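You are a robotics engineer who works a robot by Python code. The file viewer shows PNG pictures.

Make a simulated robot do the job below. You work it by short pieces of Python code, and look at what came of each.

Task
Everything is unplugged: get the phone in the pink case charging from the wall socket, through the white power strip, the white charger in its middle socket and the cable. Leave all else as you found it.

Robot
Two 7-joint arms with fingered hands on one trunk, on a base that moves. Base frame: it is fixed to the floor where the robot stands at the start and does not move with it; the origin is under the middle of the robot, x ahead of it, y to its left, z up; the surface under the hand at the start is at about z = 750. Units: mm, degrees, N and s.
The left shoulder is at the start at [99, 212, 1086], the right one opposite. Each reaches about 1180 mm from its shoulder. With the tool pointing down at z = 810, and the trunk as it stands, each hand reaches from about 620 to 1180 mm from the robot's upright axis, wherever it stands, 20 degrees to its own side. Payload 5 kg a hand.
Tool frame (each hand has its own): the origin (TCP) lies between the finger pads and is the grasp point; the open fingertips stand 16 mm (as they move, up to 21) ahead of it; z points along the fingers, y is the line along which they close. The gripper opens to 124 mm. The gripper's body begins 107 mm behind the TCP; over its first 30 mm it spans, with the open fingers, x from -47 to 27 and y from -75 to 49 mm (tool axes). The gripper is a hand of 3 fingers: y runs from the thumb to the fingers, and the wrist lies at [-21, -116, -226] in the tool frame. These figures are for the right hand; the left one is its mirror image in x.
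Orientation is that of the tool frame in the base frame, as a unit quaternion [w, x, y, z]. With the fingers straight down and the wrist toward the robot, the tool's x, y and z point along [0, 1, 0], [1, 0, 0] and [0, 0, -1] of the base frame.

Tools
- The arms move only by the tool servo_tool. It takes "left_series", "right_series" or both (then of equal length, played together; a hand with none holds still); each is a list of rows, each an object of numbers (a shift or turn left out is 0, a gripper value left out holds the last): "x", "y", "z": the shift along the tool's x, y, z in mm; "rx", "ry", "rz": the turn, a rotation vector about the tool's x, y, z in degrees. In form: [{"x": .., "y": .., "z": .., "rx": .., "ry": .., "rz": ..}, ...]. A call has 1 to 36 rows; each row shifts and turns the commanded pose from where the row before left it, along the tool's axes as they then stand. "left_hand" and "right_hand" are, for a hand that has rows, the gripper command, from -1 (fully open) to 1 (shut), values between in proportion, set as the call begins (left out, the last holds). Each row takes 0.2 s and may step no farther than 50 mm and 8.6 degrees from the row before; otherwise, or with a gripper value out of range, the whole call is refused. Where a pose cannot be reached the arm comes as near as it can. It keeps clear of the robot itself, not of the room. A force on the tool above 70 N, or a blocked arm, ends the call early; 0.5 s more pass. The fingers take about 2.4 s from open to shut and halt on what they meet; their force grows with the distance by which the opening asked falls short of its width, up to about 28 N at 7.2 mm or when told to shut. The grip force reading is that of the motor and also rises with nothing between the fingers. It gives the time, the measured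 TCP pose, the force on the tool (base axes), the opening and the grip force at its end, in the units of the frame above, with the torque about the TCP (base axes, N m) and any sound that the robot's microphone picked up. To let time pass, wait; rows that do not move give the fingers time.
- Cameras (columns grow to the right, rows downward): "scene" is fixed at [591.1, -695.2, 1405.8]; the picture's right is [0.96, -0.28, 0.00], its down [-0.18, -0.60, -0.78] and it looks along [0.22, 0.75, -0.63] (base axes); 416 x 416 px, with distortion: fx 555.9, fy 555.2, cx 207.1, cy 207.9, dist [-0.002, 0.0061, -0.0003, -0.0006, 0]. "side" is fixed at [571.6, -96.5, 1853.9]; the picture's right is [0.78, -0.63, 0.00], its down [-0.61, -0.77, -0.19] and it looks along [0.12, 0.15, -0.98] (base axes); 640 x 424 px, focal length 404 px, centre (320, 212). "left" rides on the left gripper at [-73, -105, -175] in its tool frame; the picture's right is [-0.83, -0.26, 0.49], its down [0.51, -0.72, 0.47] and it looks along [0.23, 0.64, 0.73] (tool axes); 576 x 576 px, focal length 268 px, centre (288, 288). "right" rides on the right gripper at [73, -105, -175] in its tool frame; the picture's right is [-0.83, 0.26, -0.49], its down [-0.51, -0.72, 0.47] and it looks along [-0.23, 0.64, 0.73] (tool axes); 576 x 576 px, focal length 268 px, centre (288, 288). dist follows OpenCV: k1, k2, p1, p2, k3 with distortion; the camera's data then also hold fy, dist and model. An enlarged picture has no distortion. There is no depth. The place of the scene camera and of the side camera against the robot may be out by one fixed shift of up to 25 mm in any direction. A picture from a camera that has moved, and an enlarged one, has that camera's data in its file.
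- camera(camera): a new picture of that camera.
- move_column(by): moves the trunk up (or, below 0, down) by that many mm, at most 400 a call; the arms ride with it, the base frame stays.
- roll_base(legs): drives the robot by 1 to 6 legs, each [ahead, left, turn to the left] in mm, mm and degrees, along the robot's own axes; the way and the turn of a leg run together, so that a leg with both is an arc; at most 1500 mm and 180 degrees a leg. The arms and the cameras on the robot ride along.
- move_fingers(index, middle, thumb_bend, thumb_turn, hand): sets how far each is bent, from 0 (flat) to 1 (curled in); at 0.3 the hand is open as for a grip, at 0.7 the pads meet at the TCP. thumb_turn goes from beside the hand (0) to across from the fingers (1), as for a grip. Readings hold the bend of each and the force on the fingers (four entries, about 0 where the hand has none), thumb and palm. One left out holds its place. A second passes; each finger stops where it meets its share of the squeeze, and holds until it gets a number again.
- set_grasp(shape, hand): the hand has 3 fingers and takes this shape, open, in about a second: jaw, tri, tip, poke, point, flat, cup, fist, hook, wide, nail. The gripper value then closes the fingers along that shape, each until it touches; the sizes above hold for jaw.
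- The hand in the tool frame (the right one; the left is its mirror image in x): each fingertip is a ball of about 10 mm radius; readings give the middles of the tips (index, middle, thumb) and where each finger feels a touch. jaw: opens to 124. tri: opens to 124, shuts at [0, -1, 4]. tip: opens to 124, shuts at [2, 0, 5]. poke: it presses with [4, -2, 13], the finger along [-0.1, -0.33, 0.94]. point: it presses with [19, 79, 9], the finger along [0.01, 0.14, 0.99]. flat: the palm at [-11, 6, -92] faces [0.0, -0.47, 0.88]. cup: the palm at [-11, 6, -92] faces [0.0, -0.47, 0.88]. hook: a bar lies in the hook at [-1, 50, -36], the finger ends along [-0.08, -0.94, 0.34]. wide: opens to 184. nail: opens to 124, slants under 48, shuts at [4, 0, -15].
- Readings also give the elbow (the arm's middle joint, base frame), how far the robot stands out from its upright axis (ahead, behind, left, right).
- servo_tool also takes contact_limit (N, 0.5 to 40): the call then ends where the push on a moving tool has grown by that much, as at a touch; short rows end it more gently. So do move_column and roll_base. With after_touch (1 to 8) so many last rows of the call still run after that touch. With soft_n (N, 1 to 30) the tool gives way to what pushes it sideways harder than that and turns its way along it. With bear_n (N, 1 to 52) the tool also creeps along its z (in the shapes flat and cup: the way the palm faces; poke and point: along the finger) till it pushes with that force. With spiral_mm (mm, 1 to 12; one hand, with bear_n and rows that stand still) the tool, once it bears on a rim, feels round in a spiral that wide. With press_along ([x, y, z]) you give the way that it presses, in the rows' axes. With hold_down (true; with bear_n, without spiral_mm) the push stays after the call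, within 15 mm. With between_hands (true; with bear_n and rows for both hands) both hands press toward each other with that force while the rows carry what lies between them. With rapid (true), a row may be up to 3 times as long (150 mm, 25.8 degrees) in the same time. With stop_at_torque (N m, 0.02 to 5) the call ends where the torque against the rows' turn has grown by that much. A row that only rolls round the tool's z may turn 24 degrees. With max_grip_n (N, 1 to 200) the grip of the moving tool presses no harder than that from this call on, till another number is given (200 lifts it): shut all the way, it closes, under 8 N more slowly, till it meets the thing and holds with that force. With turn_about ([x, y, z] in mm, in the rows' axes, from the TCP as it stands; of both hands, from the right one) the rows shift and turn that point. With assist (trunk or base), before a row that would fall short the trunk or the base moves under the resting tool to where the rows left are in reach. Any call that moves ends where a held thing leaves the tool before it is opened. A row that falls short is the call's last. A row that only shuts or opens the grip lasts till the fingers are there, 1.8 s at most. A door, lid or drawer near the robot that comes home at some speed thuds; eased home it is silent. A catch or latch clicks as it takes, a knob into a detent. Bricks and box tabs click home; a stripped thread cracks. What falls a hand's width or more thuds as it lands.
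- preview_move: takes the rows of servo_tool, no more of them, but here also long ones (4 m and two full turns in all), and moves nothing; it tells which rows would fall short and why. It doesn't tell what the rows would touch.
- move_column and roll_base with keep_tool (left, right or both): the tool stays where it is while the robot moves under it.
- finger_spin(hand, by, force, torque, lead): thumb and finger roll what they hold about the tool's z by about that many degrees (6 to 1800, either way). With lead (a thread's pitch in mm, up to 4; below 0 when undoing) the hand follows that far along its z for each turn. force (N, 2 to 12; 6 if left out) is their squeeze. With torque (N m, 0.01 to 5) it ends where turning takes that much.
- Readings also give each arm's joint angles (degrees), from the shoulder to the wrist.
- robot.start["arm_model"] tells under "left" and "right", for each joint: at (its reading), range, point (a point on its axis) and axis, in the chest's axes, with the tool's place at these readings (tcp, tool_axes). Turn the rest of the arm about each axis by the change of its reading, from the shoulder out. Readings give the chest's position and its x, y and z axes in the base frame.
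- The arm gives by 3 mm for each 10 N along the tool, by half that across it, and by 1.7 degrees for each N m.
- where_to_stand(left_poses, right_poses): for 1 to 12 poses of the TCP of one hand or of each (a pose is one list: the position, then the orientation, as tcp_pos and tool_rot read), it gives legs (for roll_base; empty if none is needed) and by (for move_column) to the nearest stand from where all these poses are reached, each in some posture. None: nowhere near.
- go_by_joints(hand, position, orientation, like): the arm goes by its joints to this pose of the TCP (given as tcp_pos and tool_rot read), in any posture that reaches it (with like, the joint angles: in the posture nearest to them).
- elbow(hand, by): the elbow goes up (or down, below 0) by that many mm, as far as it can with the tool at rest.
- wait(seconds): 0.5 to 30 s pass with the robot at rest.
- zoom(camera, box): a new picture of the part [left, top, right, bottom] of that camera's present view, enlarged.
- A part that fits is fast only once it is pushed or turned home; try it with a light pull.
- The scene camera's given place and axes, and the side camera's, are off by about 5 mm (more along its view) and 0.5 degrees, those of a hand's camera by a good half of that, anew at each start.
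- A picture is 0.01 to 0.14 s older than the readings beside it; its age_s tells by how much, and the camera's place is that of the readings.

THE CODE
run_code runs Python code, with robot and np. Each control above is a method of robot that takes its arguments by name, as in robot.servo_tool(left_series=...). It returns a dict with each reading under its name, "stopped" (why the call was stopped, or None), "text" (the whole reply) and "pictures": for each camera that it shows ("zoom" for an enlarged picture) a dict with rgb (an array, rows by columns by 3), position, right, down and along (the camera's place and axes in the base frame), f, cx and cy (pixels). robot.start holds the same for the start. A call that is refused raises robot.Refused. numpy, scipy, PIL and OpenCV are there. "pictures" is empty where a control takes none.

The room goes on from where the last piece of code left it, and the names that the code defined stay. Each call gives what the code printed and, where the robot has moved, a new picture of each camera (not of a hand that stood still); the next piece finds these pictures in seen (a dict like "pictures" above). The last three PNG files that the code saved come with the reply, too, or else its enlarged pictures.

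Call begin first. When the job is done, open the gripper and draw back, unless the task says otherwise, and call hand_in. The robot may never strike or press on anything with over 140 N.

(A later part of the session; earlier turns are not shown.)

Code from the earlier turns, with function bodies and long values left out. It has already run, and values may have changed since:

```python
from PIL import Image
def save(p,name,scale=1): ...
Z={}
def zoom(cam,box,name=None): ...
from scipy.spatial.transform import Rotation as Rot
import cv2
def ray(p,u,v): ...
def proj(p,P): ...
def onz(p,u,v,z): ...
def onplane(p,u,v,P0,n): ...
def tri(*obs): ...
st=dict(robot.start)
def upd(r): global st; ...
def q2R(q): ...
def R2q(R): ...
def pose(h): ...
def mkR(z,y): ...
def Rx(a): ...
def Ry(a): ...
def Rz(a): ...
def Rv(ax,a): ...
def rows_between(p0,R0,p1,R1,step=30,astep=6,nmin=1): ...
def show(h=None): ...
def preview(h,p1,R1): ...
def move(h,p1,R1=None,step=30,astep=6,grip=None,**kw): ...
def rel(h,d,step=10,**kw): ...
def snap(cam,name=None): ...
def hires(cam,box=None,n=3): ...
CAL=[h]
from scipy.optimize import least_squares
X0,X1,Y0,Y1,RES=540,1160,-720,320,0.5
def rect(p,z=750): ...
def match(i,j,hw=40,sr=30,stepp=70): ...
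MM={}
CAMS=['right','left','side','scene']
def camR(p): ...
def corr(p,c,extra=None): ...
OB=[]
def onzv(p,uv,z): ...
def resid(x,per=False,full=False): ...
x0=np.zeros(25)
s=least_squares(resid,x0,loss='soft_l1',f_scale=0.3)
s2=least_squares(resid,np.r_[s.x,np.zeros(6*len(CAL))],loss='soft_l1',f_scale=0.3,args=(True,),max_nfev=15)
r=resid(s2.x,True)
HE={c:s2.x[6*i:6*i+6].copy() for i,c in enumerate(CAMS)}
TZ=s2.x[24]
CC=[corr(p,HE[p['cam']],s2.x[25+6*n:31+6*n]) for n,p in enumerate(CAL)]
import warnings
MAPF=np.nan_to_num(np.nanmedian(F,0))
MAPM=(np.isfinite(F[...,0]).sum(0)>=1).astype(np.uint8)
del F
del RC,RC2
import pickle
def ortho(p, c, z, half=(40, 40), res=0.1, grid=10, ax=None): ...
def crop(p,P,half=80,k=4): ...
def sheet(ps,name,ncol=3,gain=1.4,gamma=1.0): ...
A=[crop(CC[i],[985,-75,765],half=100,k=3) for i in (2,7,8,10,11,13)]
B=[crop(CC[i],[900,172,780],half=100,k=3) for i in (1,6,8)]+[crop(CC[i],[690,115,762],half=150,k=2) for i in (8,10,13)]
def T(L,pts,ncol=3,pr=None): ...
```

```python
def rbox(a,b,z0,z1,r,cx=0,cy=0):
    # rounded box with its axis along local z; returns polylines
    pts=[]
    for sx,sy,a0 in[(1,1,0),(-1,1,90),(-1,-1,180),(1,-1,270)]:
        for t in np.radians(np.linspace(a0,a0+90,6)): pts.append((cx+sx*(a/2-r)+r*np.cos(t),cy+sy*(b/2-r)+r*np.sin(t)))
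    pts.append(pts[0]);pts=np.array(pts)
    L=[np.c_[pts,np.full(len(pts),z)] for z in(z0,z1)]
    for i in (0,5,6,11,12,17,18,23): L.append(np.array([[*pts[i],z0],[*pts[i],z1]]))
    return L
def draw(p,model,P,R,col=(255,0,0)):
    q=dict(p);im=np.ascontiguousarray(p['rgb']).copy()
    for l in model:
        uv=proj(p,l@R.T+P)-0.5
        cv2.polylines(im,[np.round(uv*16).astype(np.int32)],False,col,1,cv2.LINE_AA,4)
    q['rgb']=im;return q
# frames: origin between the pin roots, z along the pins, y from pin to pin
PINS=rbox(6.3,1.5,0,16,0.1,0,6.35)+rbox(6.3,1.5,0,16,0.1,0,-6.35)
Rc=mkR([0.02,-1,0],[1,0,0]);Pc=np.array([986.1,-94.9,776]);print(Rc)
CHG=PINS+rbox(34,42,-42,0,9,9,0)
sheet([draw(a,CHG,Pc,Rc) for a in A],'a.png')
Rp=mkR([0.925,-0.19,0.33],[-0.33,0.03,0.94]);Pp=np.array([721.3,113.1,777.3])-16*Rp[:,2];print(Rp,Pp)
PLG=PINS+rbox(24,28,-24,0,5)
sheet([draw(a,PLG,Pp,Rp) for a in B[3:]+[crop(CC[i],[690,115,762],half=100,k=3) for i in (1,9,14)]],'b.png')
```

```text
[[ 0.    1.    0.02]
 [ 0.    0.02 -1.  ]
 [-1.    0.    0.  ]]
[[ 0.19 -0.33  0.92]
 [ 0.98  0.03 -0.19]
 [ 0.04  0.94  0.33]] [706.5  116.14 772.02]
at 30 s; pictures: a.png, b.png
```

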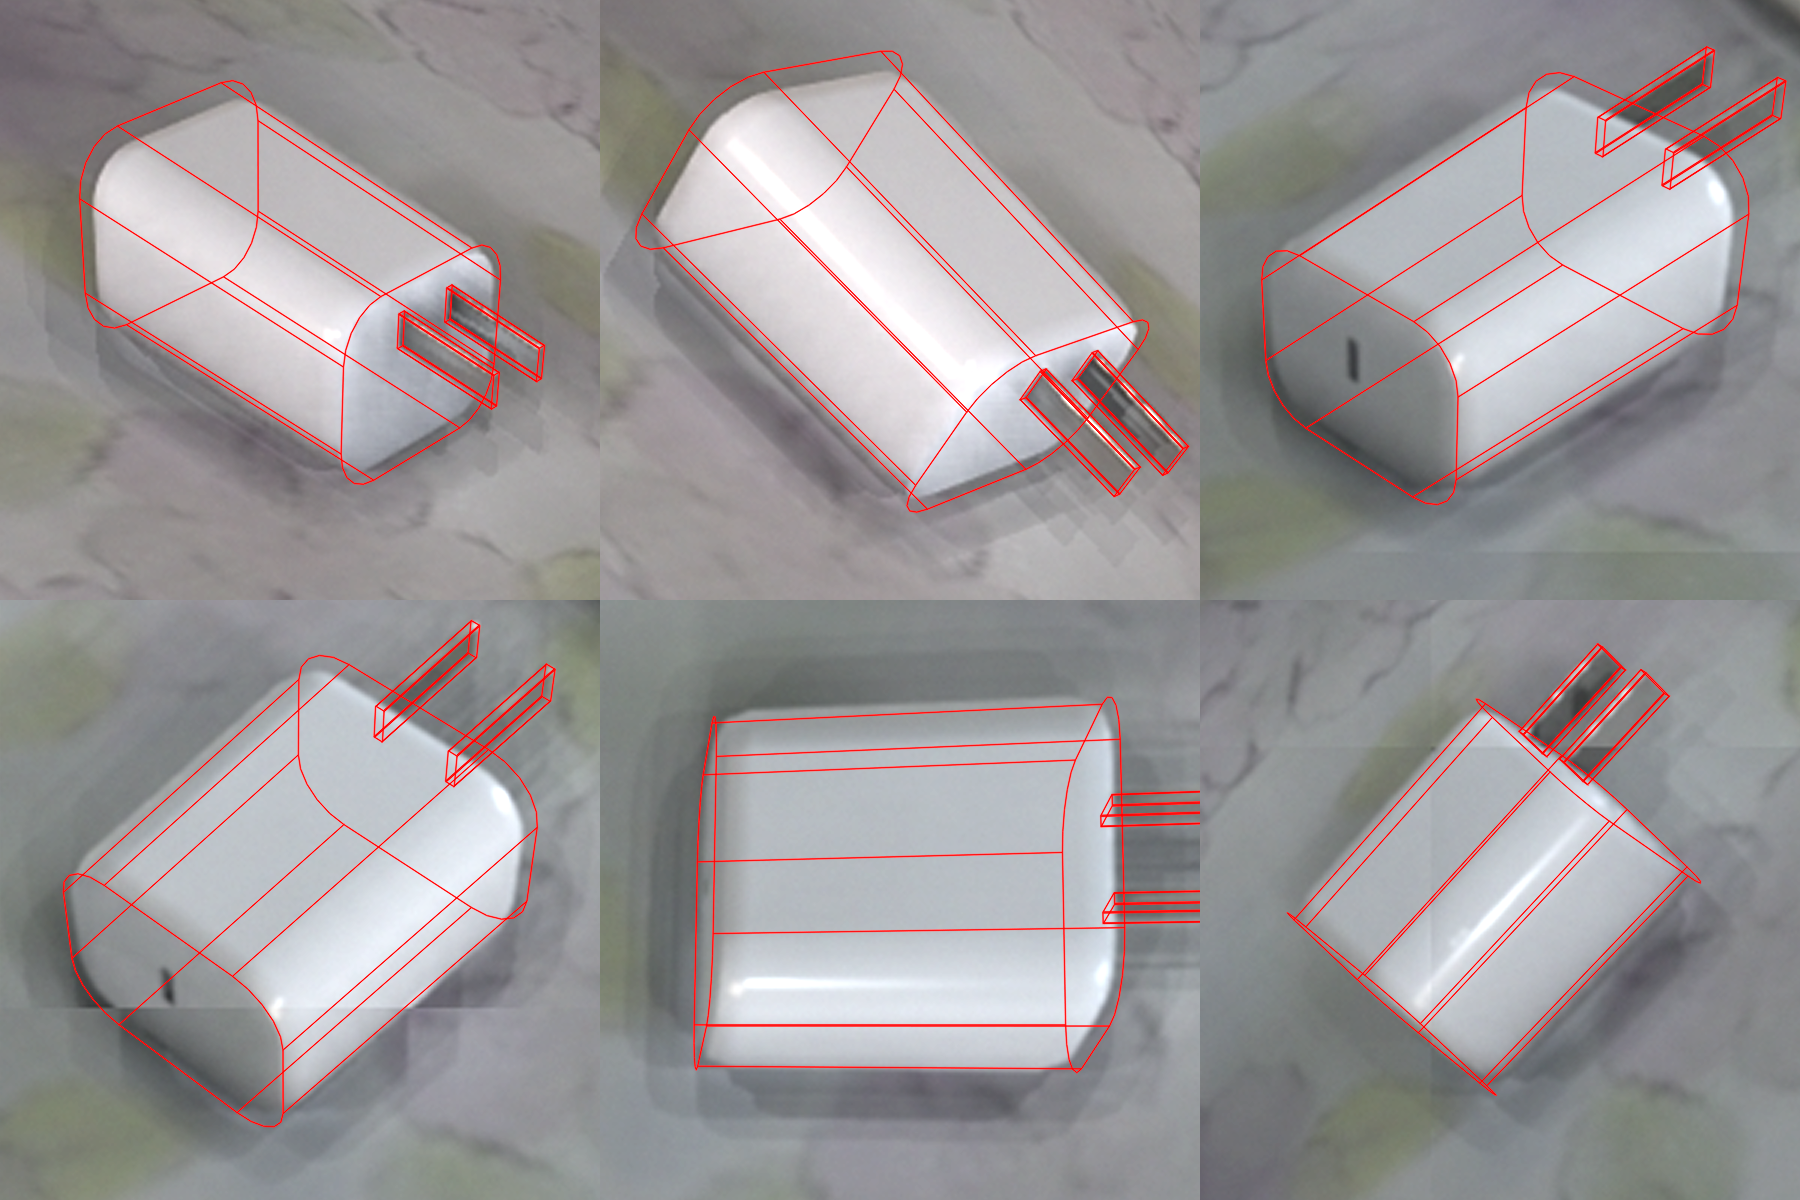

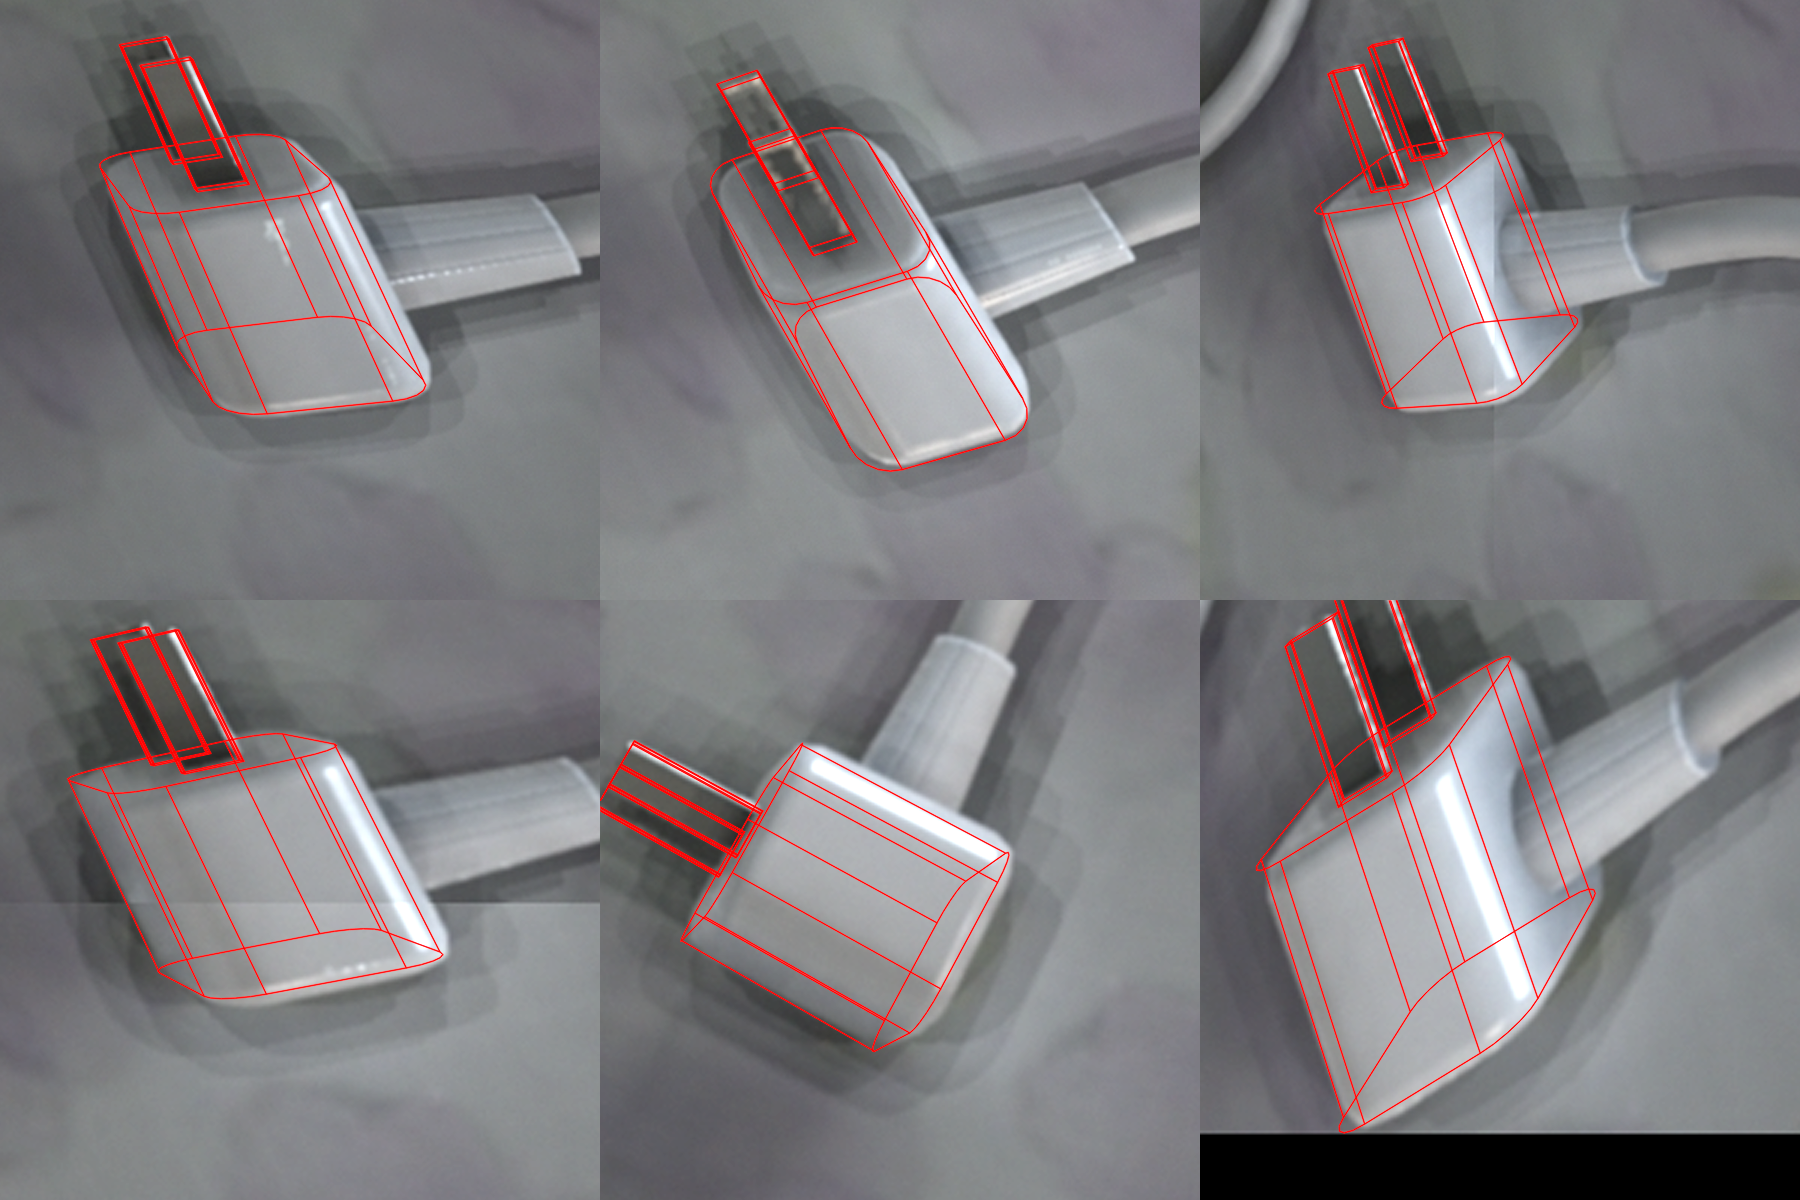

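```python
C=[crop(CC[i],[643,-303,754],half=75,k=4) for i in (0,2,5)]+[crop(CC[i],[830,-352,754],half=50,k=6) for i in (3,4,5)]
sheet(C,'a.png')
D=[crop(CC[i],[645,-455,756],half=150,k=2) for i in (0,2,4,5,7,3)]
sheet(D,'b.png')
Image.fromarray(ortho(CC[4],[700,-480],760,half=(130,130),res=0.25,grid=20)).save('c.png')
```

```text
at 30 s; pictures: a.png, b.png, c.png
```

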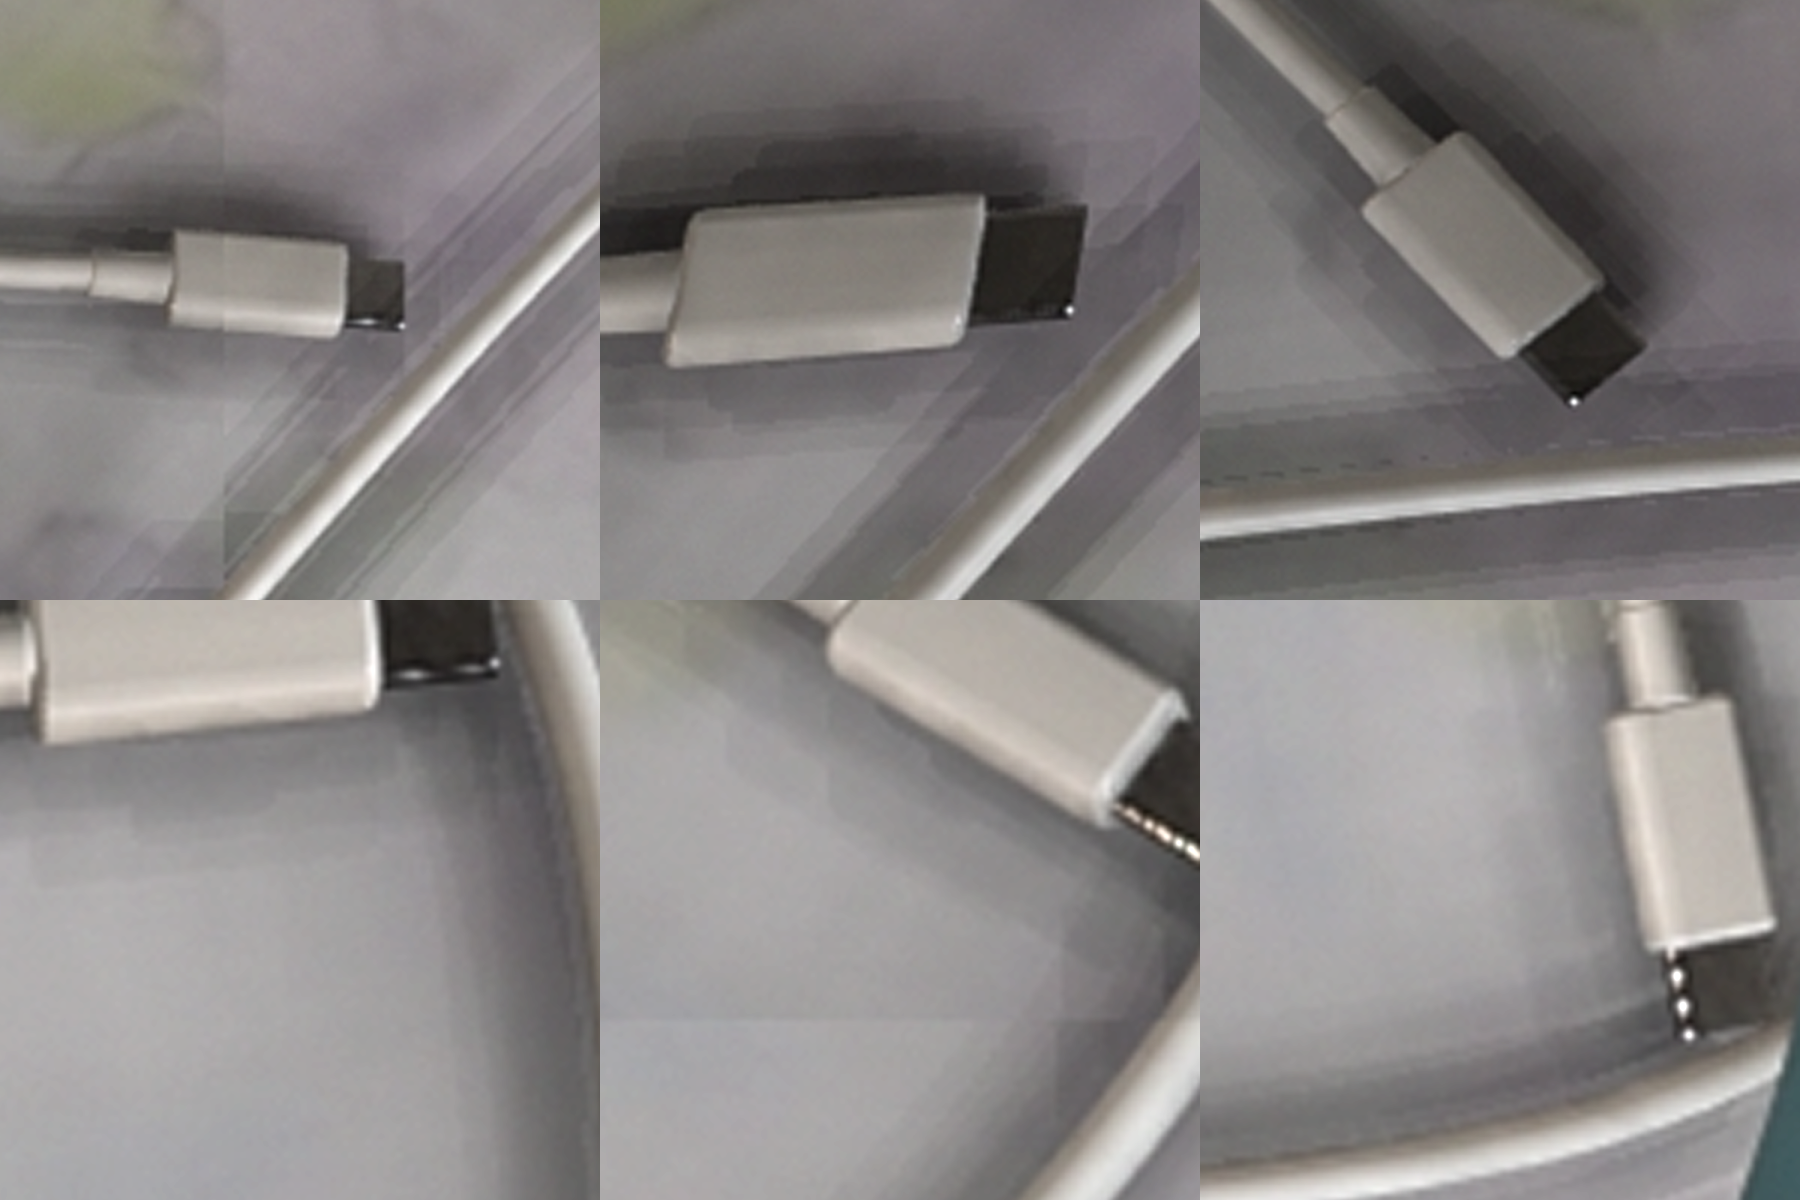

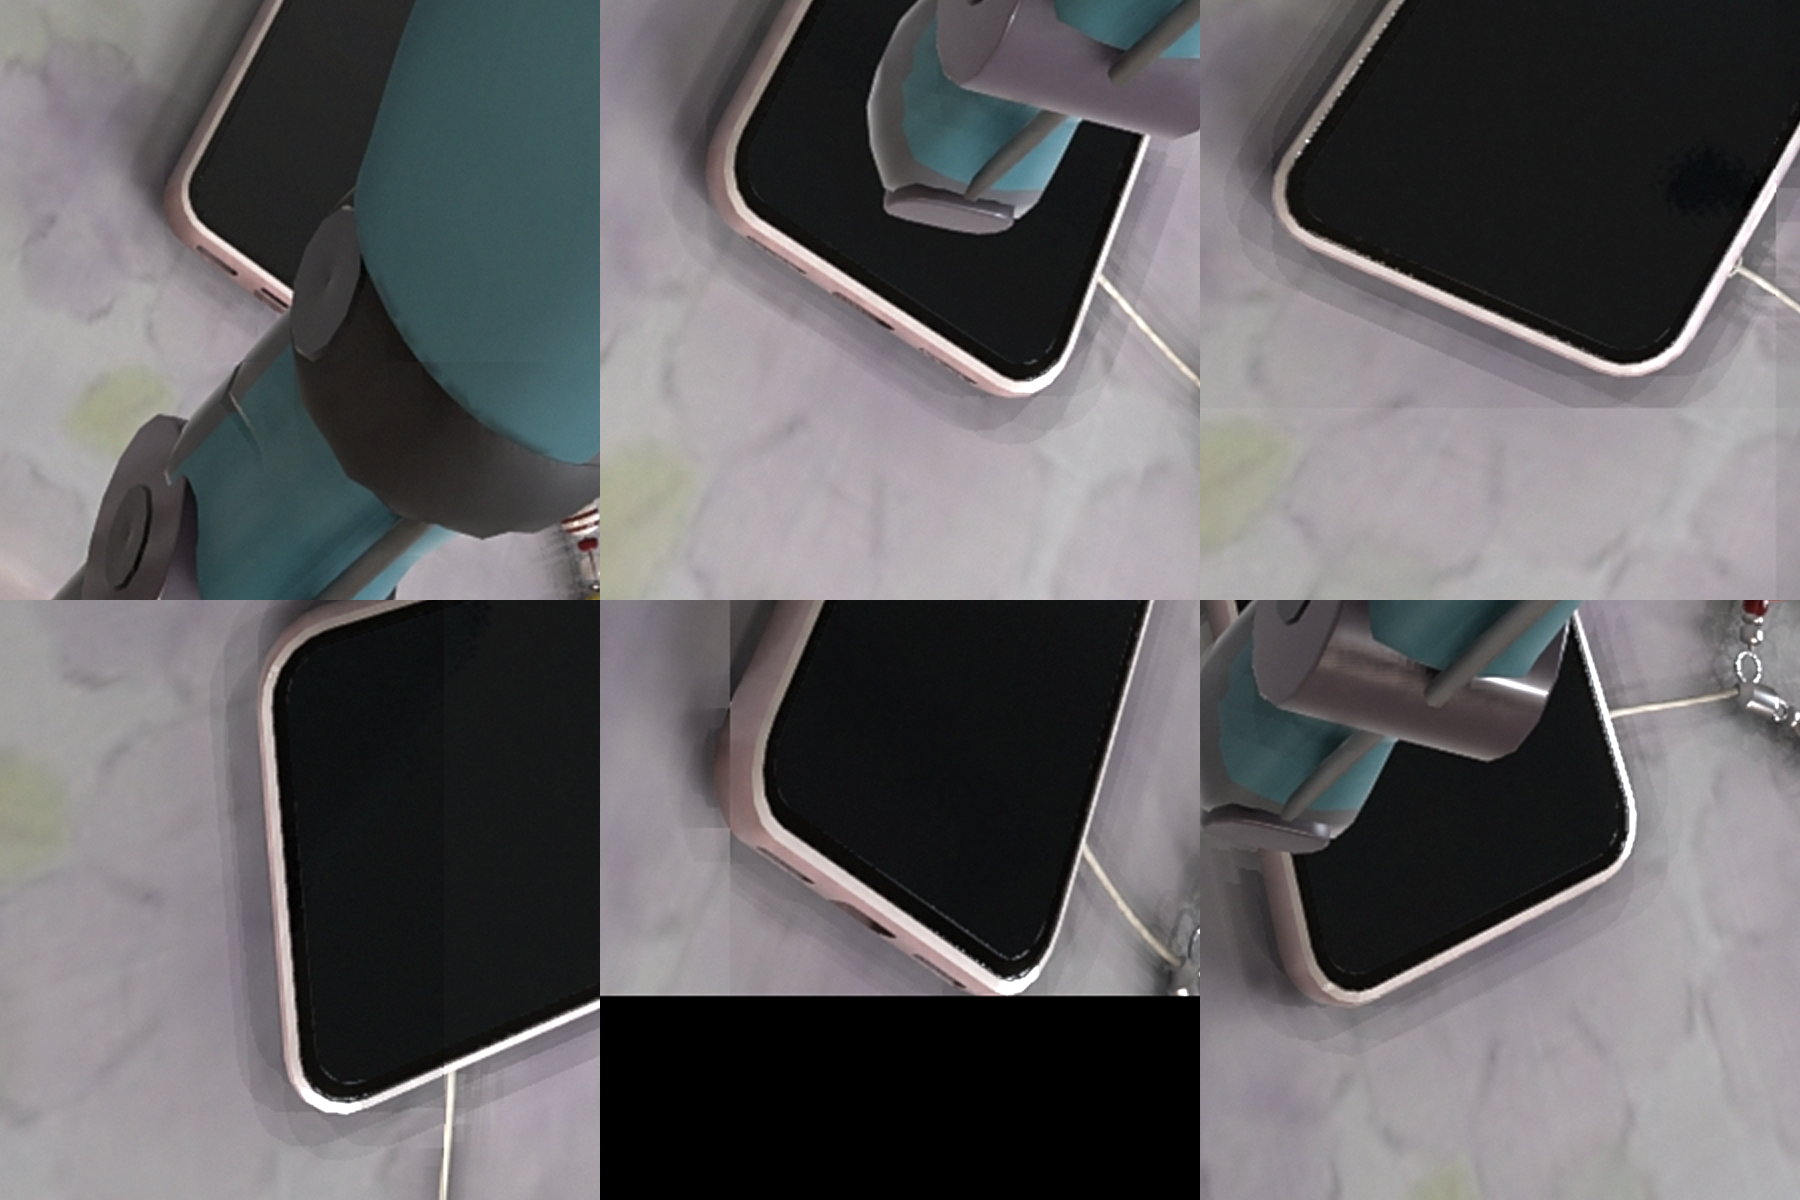

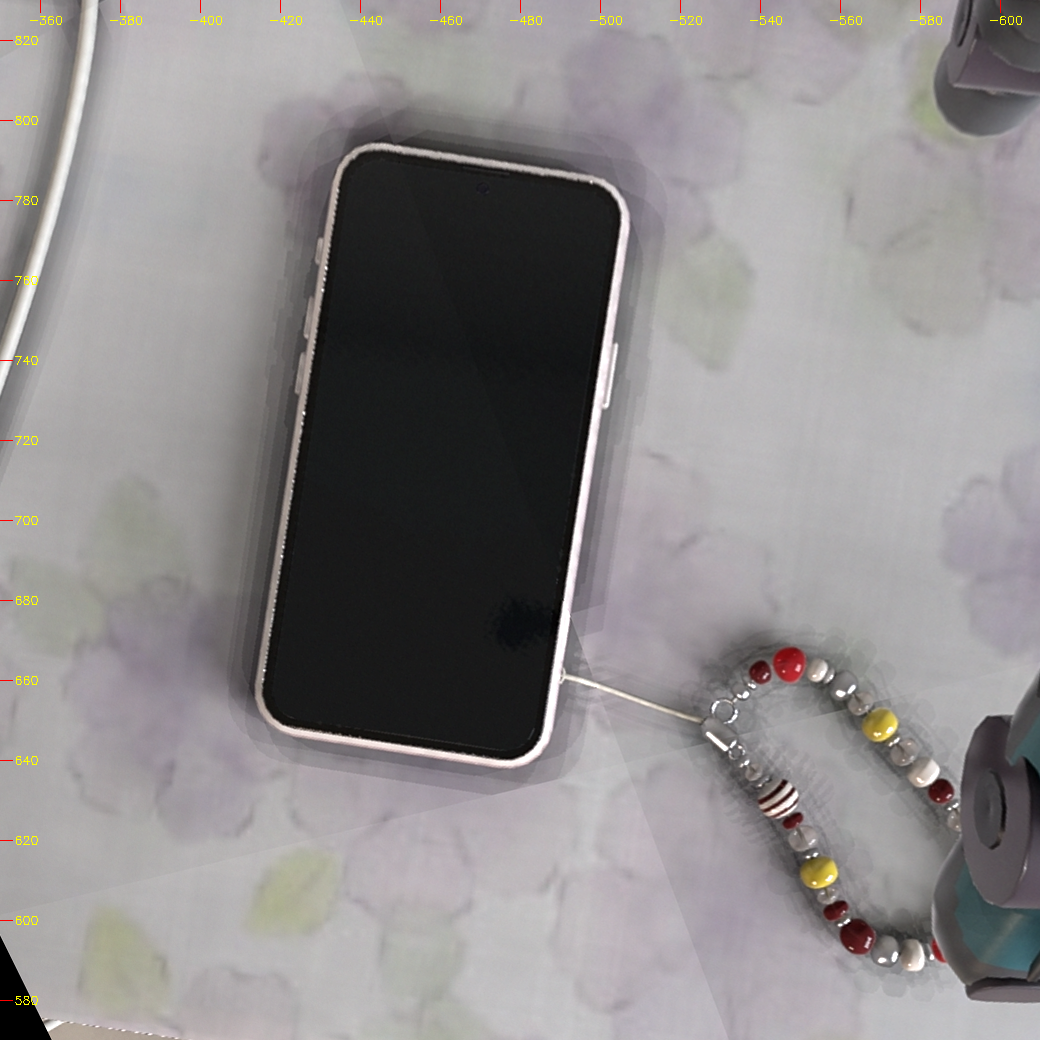

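```python
T(C,[(402,327),(1070,312),(1574,402)],pr='A tip corner near')
T(C,[(404,262),(1086,207),(1644,345)],pr='A tip corner far')
T(C,[(170,318),(668,355),(1366,208)],pr='A body back near')
T(C,[(176,232),(697,213),(1460,132)],pr='A body back far')
T(C,[(345,245),(983,197),(1601,279)],pr='A body front far')
C2=[crop(CC[i],[855,-355,754],half=50,k=6) for i in (3,4,5)]
sheet(C2,'a.png')
for sh in ['tri','tip','nail','jaw']:
    r=upd(robot.set_grasp(shape=sh,hand='right'));print(sh,st['right_fingertips'],st['right_bend'],st['right_width'])
    for g in (0,0.4,0.7,0.85,1):
        r=upd(robot.servo_tool(right_series=[{}],right_hand=g));print('  ',g,st['right_fingertips'],st['right_bend'],st['right_width'],st['right_gripper_force'])
        if g==0.85: Z['shape_'+sh]=zoom('right',[220,260,364,404]);Z['shapeL_'+sh]=r['pictures']['right']
sheet([Z['shape_'+s] for s in ['tri','tip','nail','jaw']],'b.png',ncol=2)
```

```text
A tip corner near [ 646.5  -313.8   752.58] [0.12 0.01 0.12]
A tip corner far [ 653.12 -310.53  753.65] [0.04 0.07 0.07]
A body back near [ 634.57 -291.44  753.45] [0.16 0.22 0.07]
A body back far [ 643.13 -287.19  754.81] [0.15 0.15 0.11]
A body front far [ 651.06 -303.73  754.77] [0.09 0.06 0.03]
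tri [[12.0, 70.7, 3.7], [-12.8, 72.2, 4.8], [-0.2, -72.4, 2.0]] [0.31, 0.3, 0.3, 0.97] 122.2
   0 [[12.1, 39.9, 5.0], [-12.0, 40.0, 5.1], [0.3, -42.4, 4.5]] [0.5, 0.5, 0.49, 1.0] 62.4 0.2
   0.4 [[12.0, 28.3, 5.1], [-12.0, 27.5, 4.4], [0.0, -29.0, 3.4]] [0.58, 0.58, 0.58, 1.0] 38.5 0.2
   0.7 [[12.3, 20.1, 4.7], [-12.2, 19.9, 5.7], [0.1, -20.3, 3.2]] [0.64, 0.64, 0.64, 1.0] 18.8 0.0
   0.85 [[12.2, 13.6, 5.6], [-12.0, 13.5, 5.0], [-0.3, -14.8, 4.3]] [0.68, 0.67, 0.67, 1.0] 8.4 0.0
Traceback (most recent call last):
  File "code16", line 13, in <module>
    if g==0.85: Z['shape_'+sh]=zoom('right',[220,260,364,404]);Z['shapeL_'+sh]=r['pictures']['right']
                                                                               ~~~~~~~~~~~~~^^^^^^^^^
KeyError: 'right'
at 37 s; pictures: scene, right, side, a.png
```

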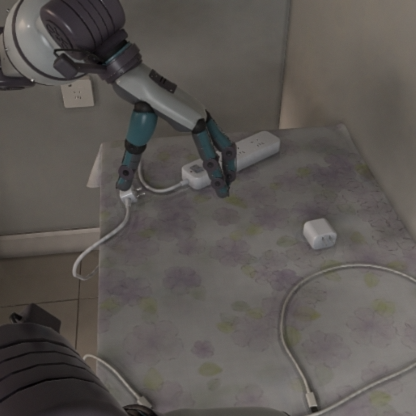

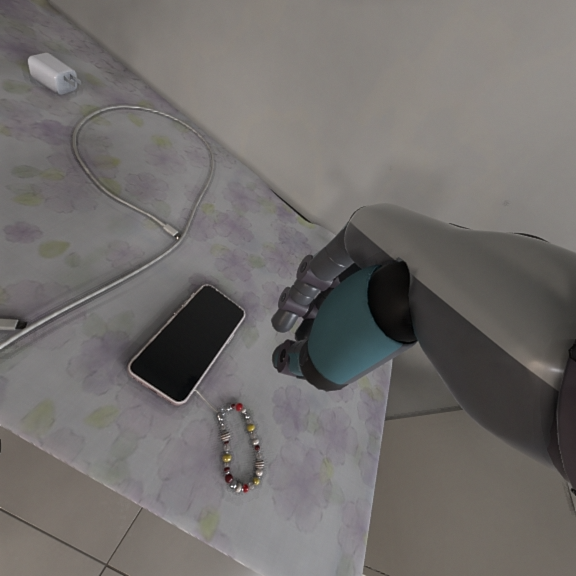

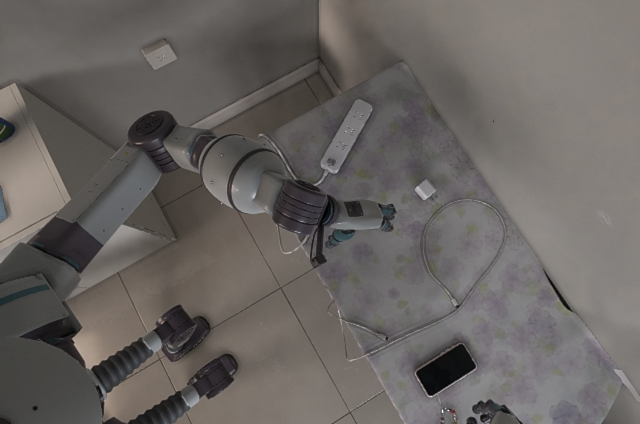

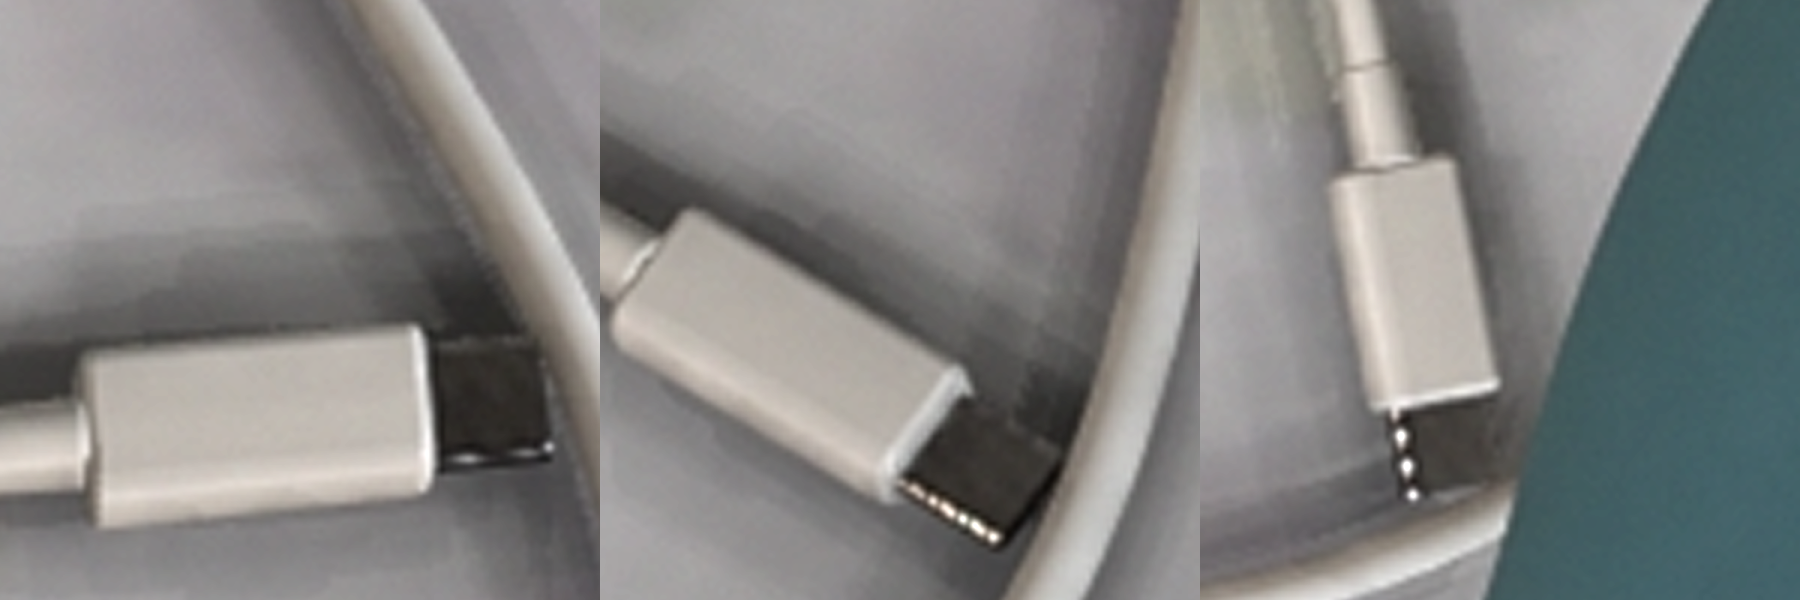

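```python
for sh in ['tip','nail','jaw']:
    r=upd(robot.set_grasp(shape=sh,hand='right'));print(sh,st['right_fingertips'],st['right_bend'],st['right_width'])
    for g in (0,0.4,0.65,0.83,1):
        r=upd(robot.servo_tool(right_series=[{}],right_hand=g));print('  ',g,st['right_fingertips'],st['right_bend'],st['right_width'],st['right_gripper_force'])
        if g==0.83: Z['shape_'+sh]=zoom('right',[220,260,364,404])
sheet([Z['shape_'+s] for s in ['tri','tip','nail','jaw']],'b.png',ncol=2)
T(C2,[(549,447),(994,540),(1413,495)],pr='B tip near')
T(C2,[(93,515),(617,330),(1335,185)],pr='B back near')
T(C2,[(88,355),(690,212),(1449,160)],pr='B back far')
T(C2,[(418,328),(958,369),(1497,384)],pr='B front far')
```

```text
tip [[2.0, 71.5, 2.5], [-13.5, -4.9, -54.4], [-0.2, -71.7, 2.1]] [0.31, 0.92, 0.34, 0.98] 111.3
   0 [[0.0, 40.7, 5.2], [-12.3, -4.1, -57.0], [0.1, -41.4, 4.3]] [0.49, 0.93, 0.51, 1.0] 60.1 0.2
   0.4 [[0.9, 27.6, 4.8], [-12.3, -4.1, -57.0], [-0.1, -29.1, 3.0]] [0.58, 0.93, 0.59, 1.0] 36.3 0.0
   0.65 [[3.9, 11.5, 2.5], [-12.7, -4.3, -60.0], [1.4, -13.2, 1.7]] [0.7, 0.94, 0.64, 1.0] 21.0 0.1
   0.83 [[2.9, 12.2, 5.4], [-13.1, -5.6, -57.9], [-0.7, -12.8, 2.2]] [0.68, 0.94, 0.67, 1.0] 9.3 0.0
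   1 [[4.5, 6.6, 4.5], [-13.0, -4.0, -57.0], [-0.5, -8.7, 3.1]] [0.69, 0.93, 0.7, 1.0] 0.1 27.6
nail [[1.3, 69.4, 3.9], [-13.0, -4.0, -57.0], [0.7, -64.1, 6.0]] [0.31, 0.93, 0.32, 0.98] 117.8
   0 [[0.4, 40.9, -3.4], [-13.0, -4.0, -57.0], [0.5, -42.3, -4.1]] [0.53, 0.93, 0.45, 1.0] 62.5 0.1
   0.4 [[3.8, 28.2, -15.3], [-13.0, -4.1, -55.7], [3.6, -29.8, -16.1]] [0.7, 0.93, 0.5, 1.0] 36.9 0.0
   0.65 [[4.5, 20.1, -14.8], [-12.9, -3.9, -55.8], [2.5, -22.2, -17.0]] [0.73, 0.93, 0.5, 1.0] 22.5 0.1
   0.83 [[6.6, 13.6, -14.6], [-12.9, -3.9, -55.8], [2.9, -15.8, -17.3]] [0.74, 0.93, 0.5, 1.0] 10.4 0.1
   1 [[5.5, 6.9, -15.0], [-12.6, -5.1, -58.2], [2.1, -9.1, -17.0]] [0.76, 0.94, 0.55, 1.0] 0.0 27.8
jaw [[7.4, 62.6, 6.5], [-16.2, 62.1, 5.2], [-0.3, -68.2, 3.5]] [0.33, 0.36, 0.32, 0.98] 114.3
   0 [[7.2, 39.7, 5.5], [-15.8, 39.8, 5.1], [-0.1, -40.6, 3.8]] [0.5, 0.5, 0.51, 1.0] 60.4 0.0
   0.4 [[8.4, 28.0, 5.1], [-16.4, 27.7, 5.0], [-0.7, -29.0, 3.4]] [0.59, 0.58, 0.58, 1.0] 37.5 0.0
   0.65 [[8.0, 19.8, 4.8], [-15.9, 20.1, 4.7], [0.1, -19.7, 2.6]] [0.63, 0.63, 0.63, 1.0] 20.0 0.1
   0.83 [[7.7, 10.0, 3.2], [-16.6, 14.7, 4.6], [0.7, -9.8, 1.6]] [0.71, 0.68, 0.66, 1.0] 12.2 9.8
   1 [[10.6, 5.5, 5.9], [-14.9, 2.8, 3.5], [-0.9, -4.1, 2.2]] [0.71, 0.72, 0.7, 1.0] 0.0 27.8
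B tip near [ 842.09 -366.35  753.45] [0.24 0.25 0.04]
B back near [ 844.81 -341.35  753.08] [0.23 0.21 0.41]
B back far [ 853.71 -342.64  755.87] [0.2  0.08 0.2 ]
B front far [ 851.07 -360.52  755.98] [0.03 0.05 0.08]
at 61 s; pictures: scene, right, side, b.png
```

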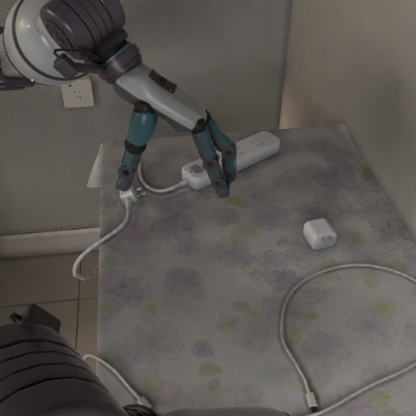

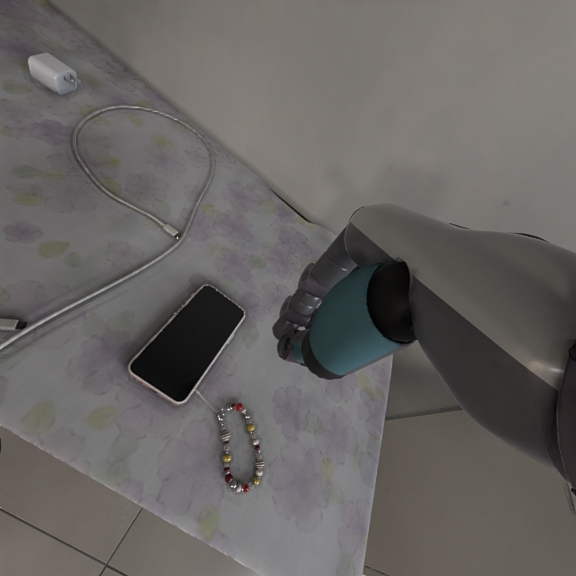

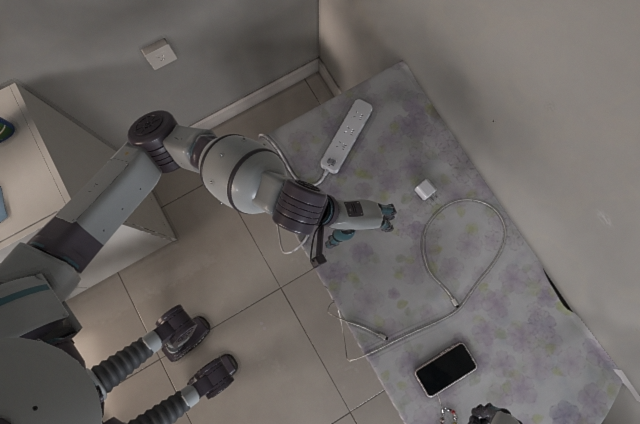

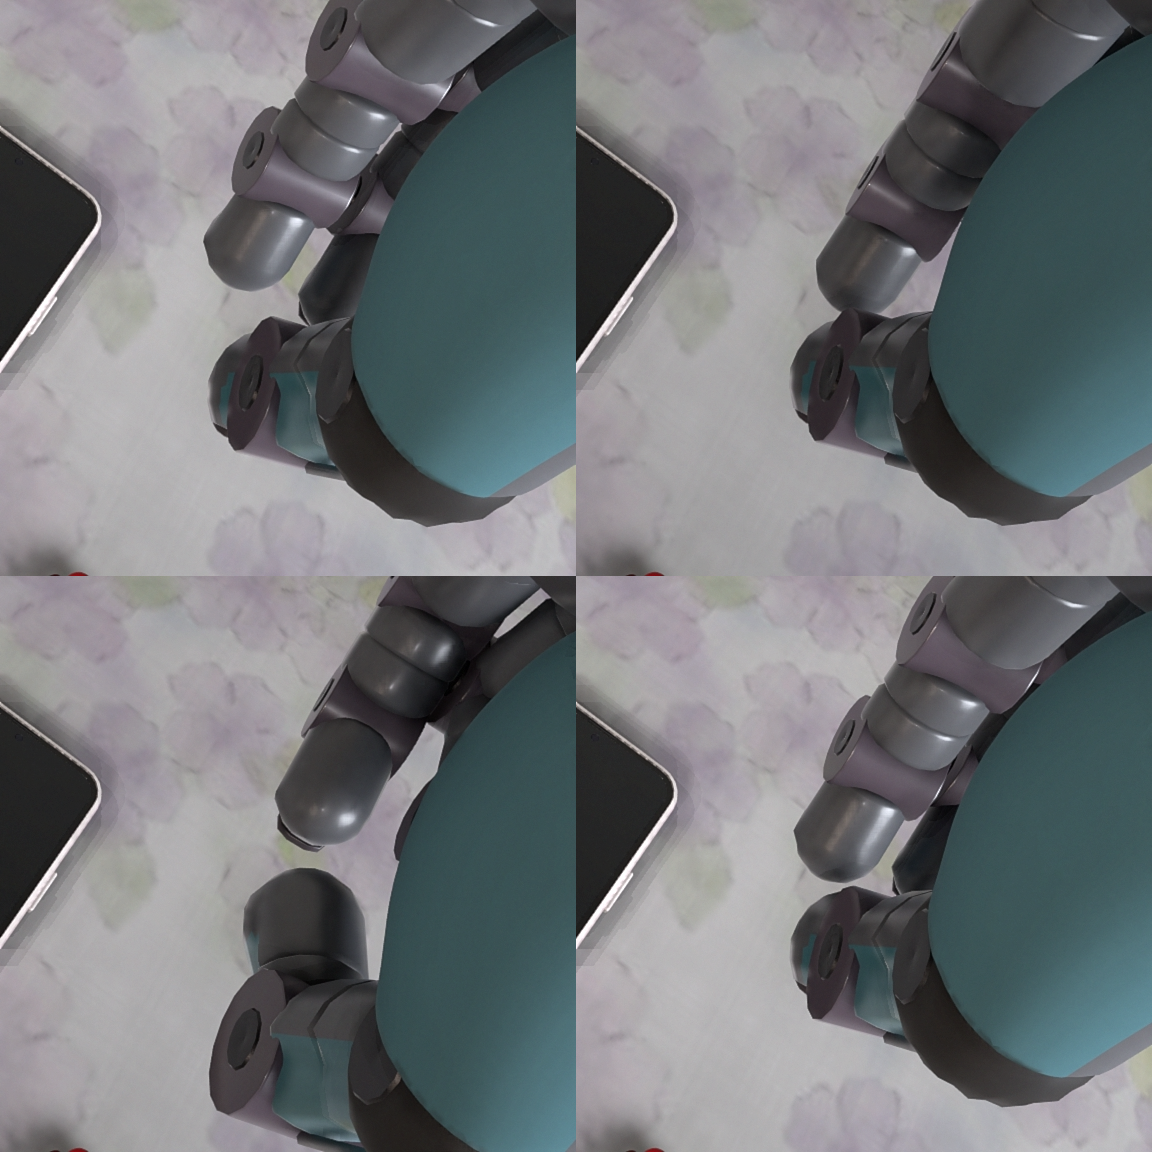

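```python
HANDPOLY=np.array([[262,320],[285,262],[350,198],[576,235],[576,505],[480,445],[420,358],[330,420],[300,452],[262,470],[238,440],[255,385]])
def locate(p,sr=16,verbose=True,hw=40,stepp=50):
    """p: picture already corrected by HE; returns the 6-vector (base axes) that fits it to the cloth map"""
    B,mb,_=rect(p,TZ);A=MAPF;out=[]
    for y in range(hw+sr,A.shape[0]-hw-sr,stepp):
        for x in range(hw+sr,A.shape[1]-hw-sr,stepp):
            X,Y=X0+x*RES,Y0+y*RES
            if not(640+0.15*Y<X<1060+0.15*Y and Y<260-0.15*(X-800)): continue
            if mb[y,x]==0 or MAPM[y-hw:y+hw+1,x-hw:x+hw+1].min()==0 or mb[y-hw-4:y+hw+5,x-hw-4:x+hw+5].min()==0: continue
            Tm=A[y-hw:y+hw+1,x-hw:x+hw+1]
            if np.abs(Tm[...,0]).max()>0.22: continue
            r=cv2.matchTemplate(B[y-hw-sr:y+hw+sr+1,x-hw-sr:x+hw+sr+1],Tm,cv2.TM_CCOEFF_NORMED)
            _,mx,_,(a,b)=cv2.minMaxLoc(r)
            if mx<0.8 or a in(0,2*sr) or b in(0,2*sr): continue
            da=0.5*(r[b,a-1]-r[b,a+1])/(r[b,a-1]-2*r[b,a]+r[b,a+1]);db=0.5*(r[b-1,a]-r[b+1,a])/(r[b-1,a]-2*r[b,a]+r[b+1,a])
            out.append((X,Y,X0+(x+a+da-sr)*RES,Y0+(y+b+db-sr)*RES))
    m=np.array(out)
    if len(m)<5:
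        print('locate: too few',len(m));return np.zeros(6)
    uv=proj(p,np.c_[m[:,2:],np.full(len(m),TZ)])
    def f(e): return np.r_[((onzv(corr(p,np.zeros(6),e),uv,TZ)-m[:,:2])/0.1).ravel(),e[:3]/0.8,e[3:]/0.1]
    s=least_squares(f,np.zeros(6),loss='soft_l1')
    if verbose: print('locate',p['cam'],len(m),'med',round(float(np.median(abs(s.fun[:-6])))*0.1,3),'corr',s.x)
    return s.x
# nominal camera in the tool frame
CT={}
for c in('left','right'):
    ps=[p for p in CAL if p['cam']==c]
    Rs=Rot.from_matrix([p['tcp'][1].T@camR(p) for p in ps]).mean().as_matrix()
    ts=np.array([p['tcp'][1].T@(p['position']-p['tcp'][0]) for p in ps]);print(c,ts.mean(0),ts.std(0))
    t=ts.mean(0)+Rs@HE[c][:3];CT[c]=(t,Rs@Rot.from_rotvec(np.radians(HE[c][3:])).as_matrix())
EX={c:np.zeros(6) for c in CAMS};EX['side']=s2.x[25+6*15:31+6*15];EX['scene']=s2.x[25+6*16:31+6*16]
VIEW={}
def tcp_of(p):
    t,Rc_=CT[p['cam']];R=camR(p)@Rc_.T;return p['position']-R@t,R
def look(cam,fit=True):
    p=corr(hires(cam,n=3),HE[cam])
    EX[cam]=locate(p) if fit else np.zeros(6)
    VIEW[cam]=corr(p,np.zeros(6),EX[cam]);return VIEW[cam]
def zat(cam,P,k=6):
    W,H={'left':(576,576),'right':(576,576),'scene':(416,416),'side':(640,424)}[cam]
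    p=corr(snap(cam),HE[cam],EX[cam]);u,v=proj(p,P)
    w=int(round(W/k));h=int(round(H/k));u0=int(np.clip(u-w/2,0,W-w));v0=int(np.clip(v-h/2,0,H-h))
    z=zoom(cam,[u0,v0,u0+w,v0+h]);z['cam']=cam
    return corr(z,HE[cam],EX[cam])
v=look('right');print(tcp_of(v)[0],pose('right')[0])
SDIR=np.array([936.96-880.08+925.18-891.78,178.47-154.66+173.11-159.83,0]);SDIR/=np.linalg.norm(SDIR);print(SDIR,np.degrees(np.arctan2(SDIR[1],SDIR[0])))
Ps=np.array([931.07,175.8,780.4]);Rs_=mkR([0,0,-1],SDIR)
Rg=Rz(1.15)@mkR([0,-0.5,-0.866],[1,0,0]);Pg=np.array([985.6,-68.75,772.4])
Rin=Rs_@Rc.T@Rg;Pin=Ps+Rs_@Rc.T@(Pg-Pc);print(Pin,Rin)
def preview_path(h,poses):
    p0,R0=pose(h);rows=[]
    for p,R in poses:
        rows+=rows_between(p0,R0,p,R,step=1e4,astep=1e3,nmin=max(1,36//len(poses)));p0,R0=np.array(p,float),R
    return robot.preview_move(**{h+'_series':rows})['text']
print(preview_path('right',[(Pg+[0,0,120],Rg),(Pg,Rg),(Pg+[-40,0,120],Rg),(Pin+[0,0,80],Rin),(Pin,Rin)]))
```

```text
left [ -74.43 -104.   -175.3 ] [0.91 0.75 1.31]
right [  72.85 -103.96 -175.31] [1.28 0.81 1.17]
locate right 122 med 0.049 corr [ 0.08 -0.6  -0.46  0.04  0.07  0.04]
[ 680.98 -521.91  920.08] [ 680.5 -520.6  919.9]
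[0.92 0.38 0.  ] 22.334474438960928
[929.72 179.14 806.55] [[-0.19  0.92 -0.33]
 [ 0.46  0.38  0.8 ]
 [ 0.87  0.   -0.5 ]]
right hand would fall short: row 10, 11, 12, 13, 14, 15, 16, 17, 28, 29, 30, 31, 32, 33, 34, 35 (row 10: the arm would meet the other arm; short by 8.0 mm and 0.0 degrees; the last pose is in reach with the trunk moved by 50.0 mm; with assist the robot looks for a place from which the rows are in reach)
right fingertips at the last pose, as now bent (base frame): [[928.0, 191.0, 814.0], [931.0, 177.0, 793.0], [922.0, 181.0, 807.0]]
at 61 s; pictures: scene, side, 247_zoom.png, 248_zoom.png, 249_zoom.png
```

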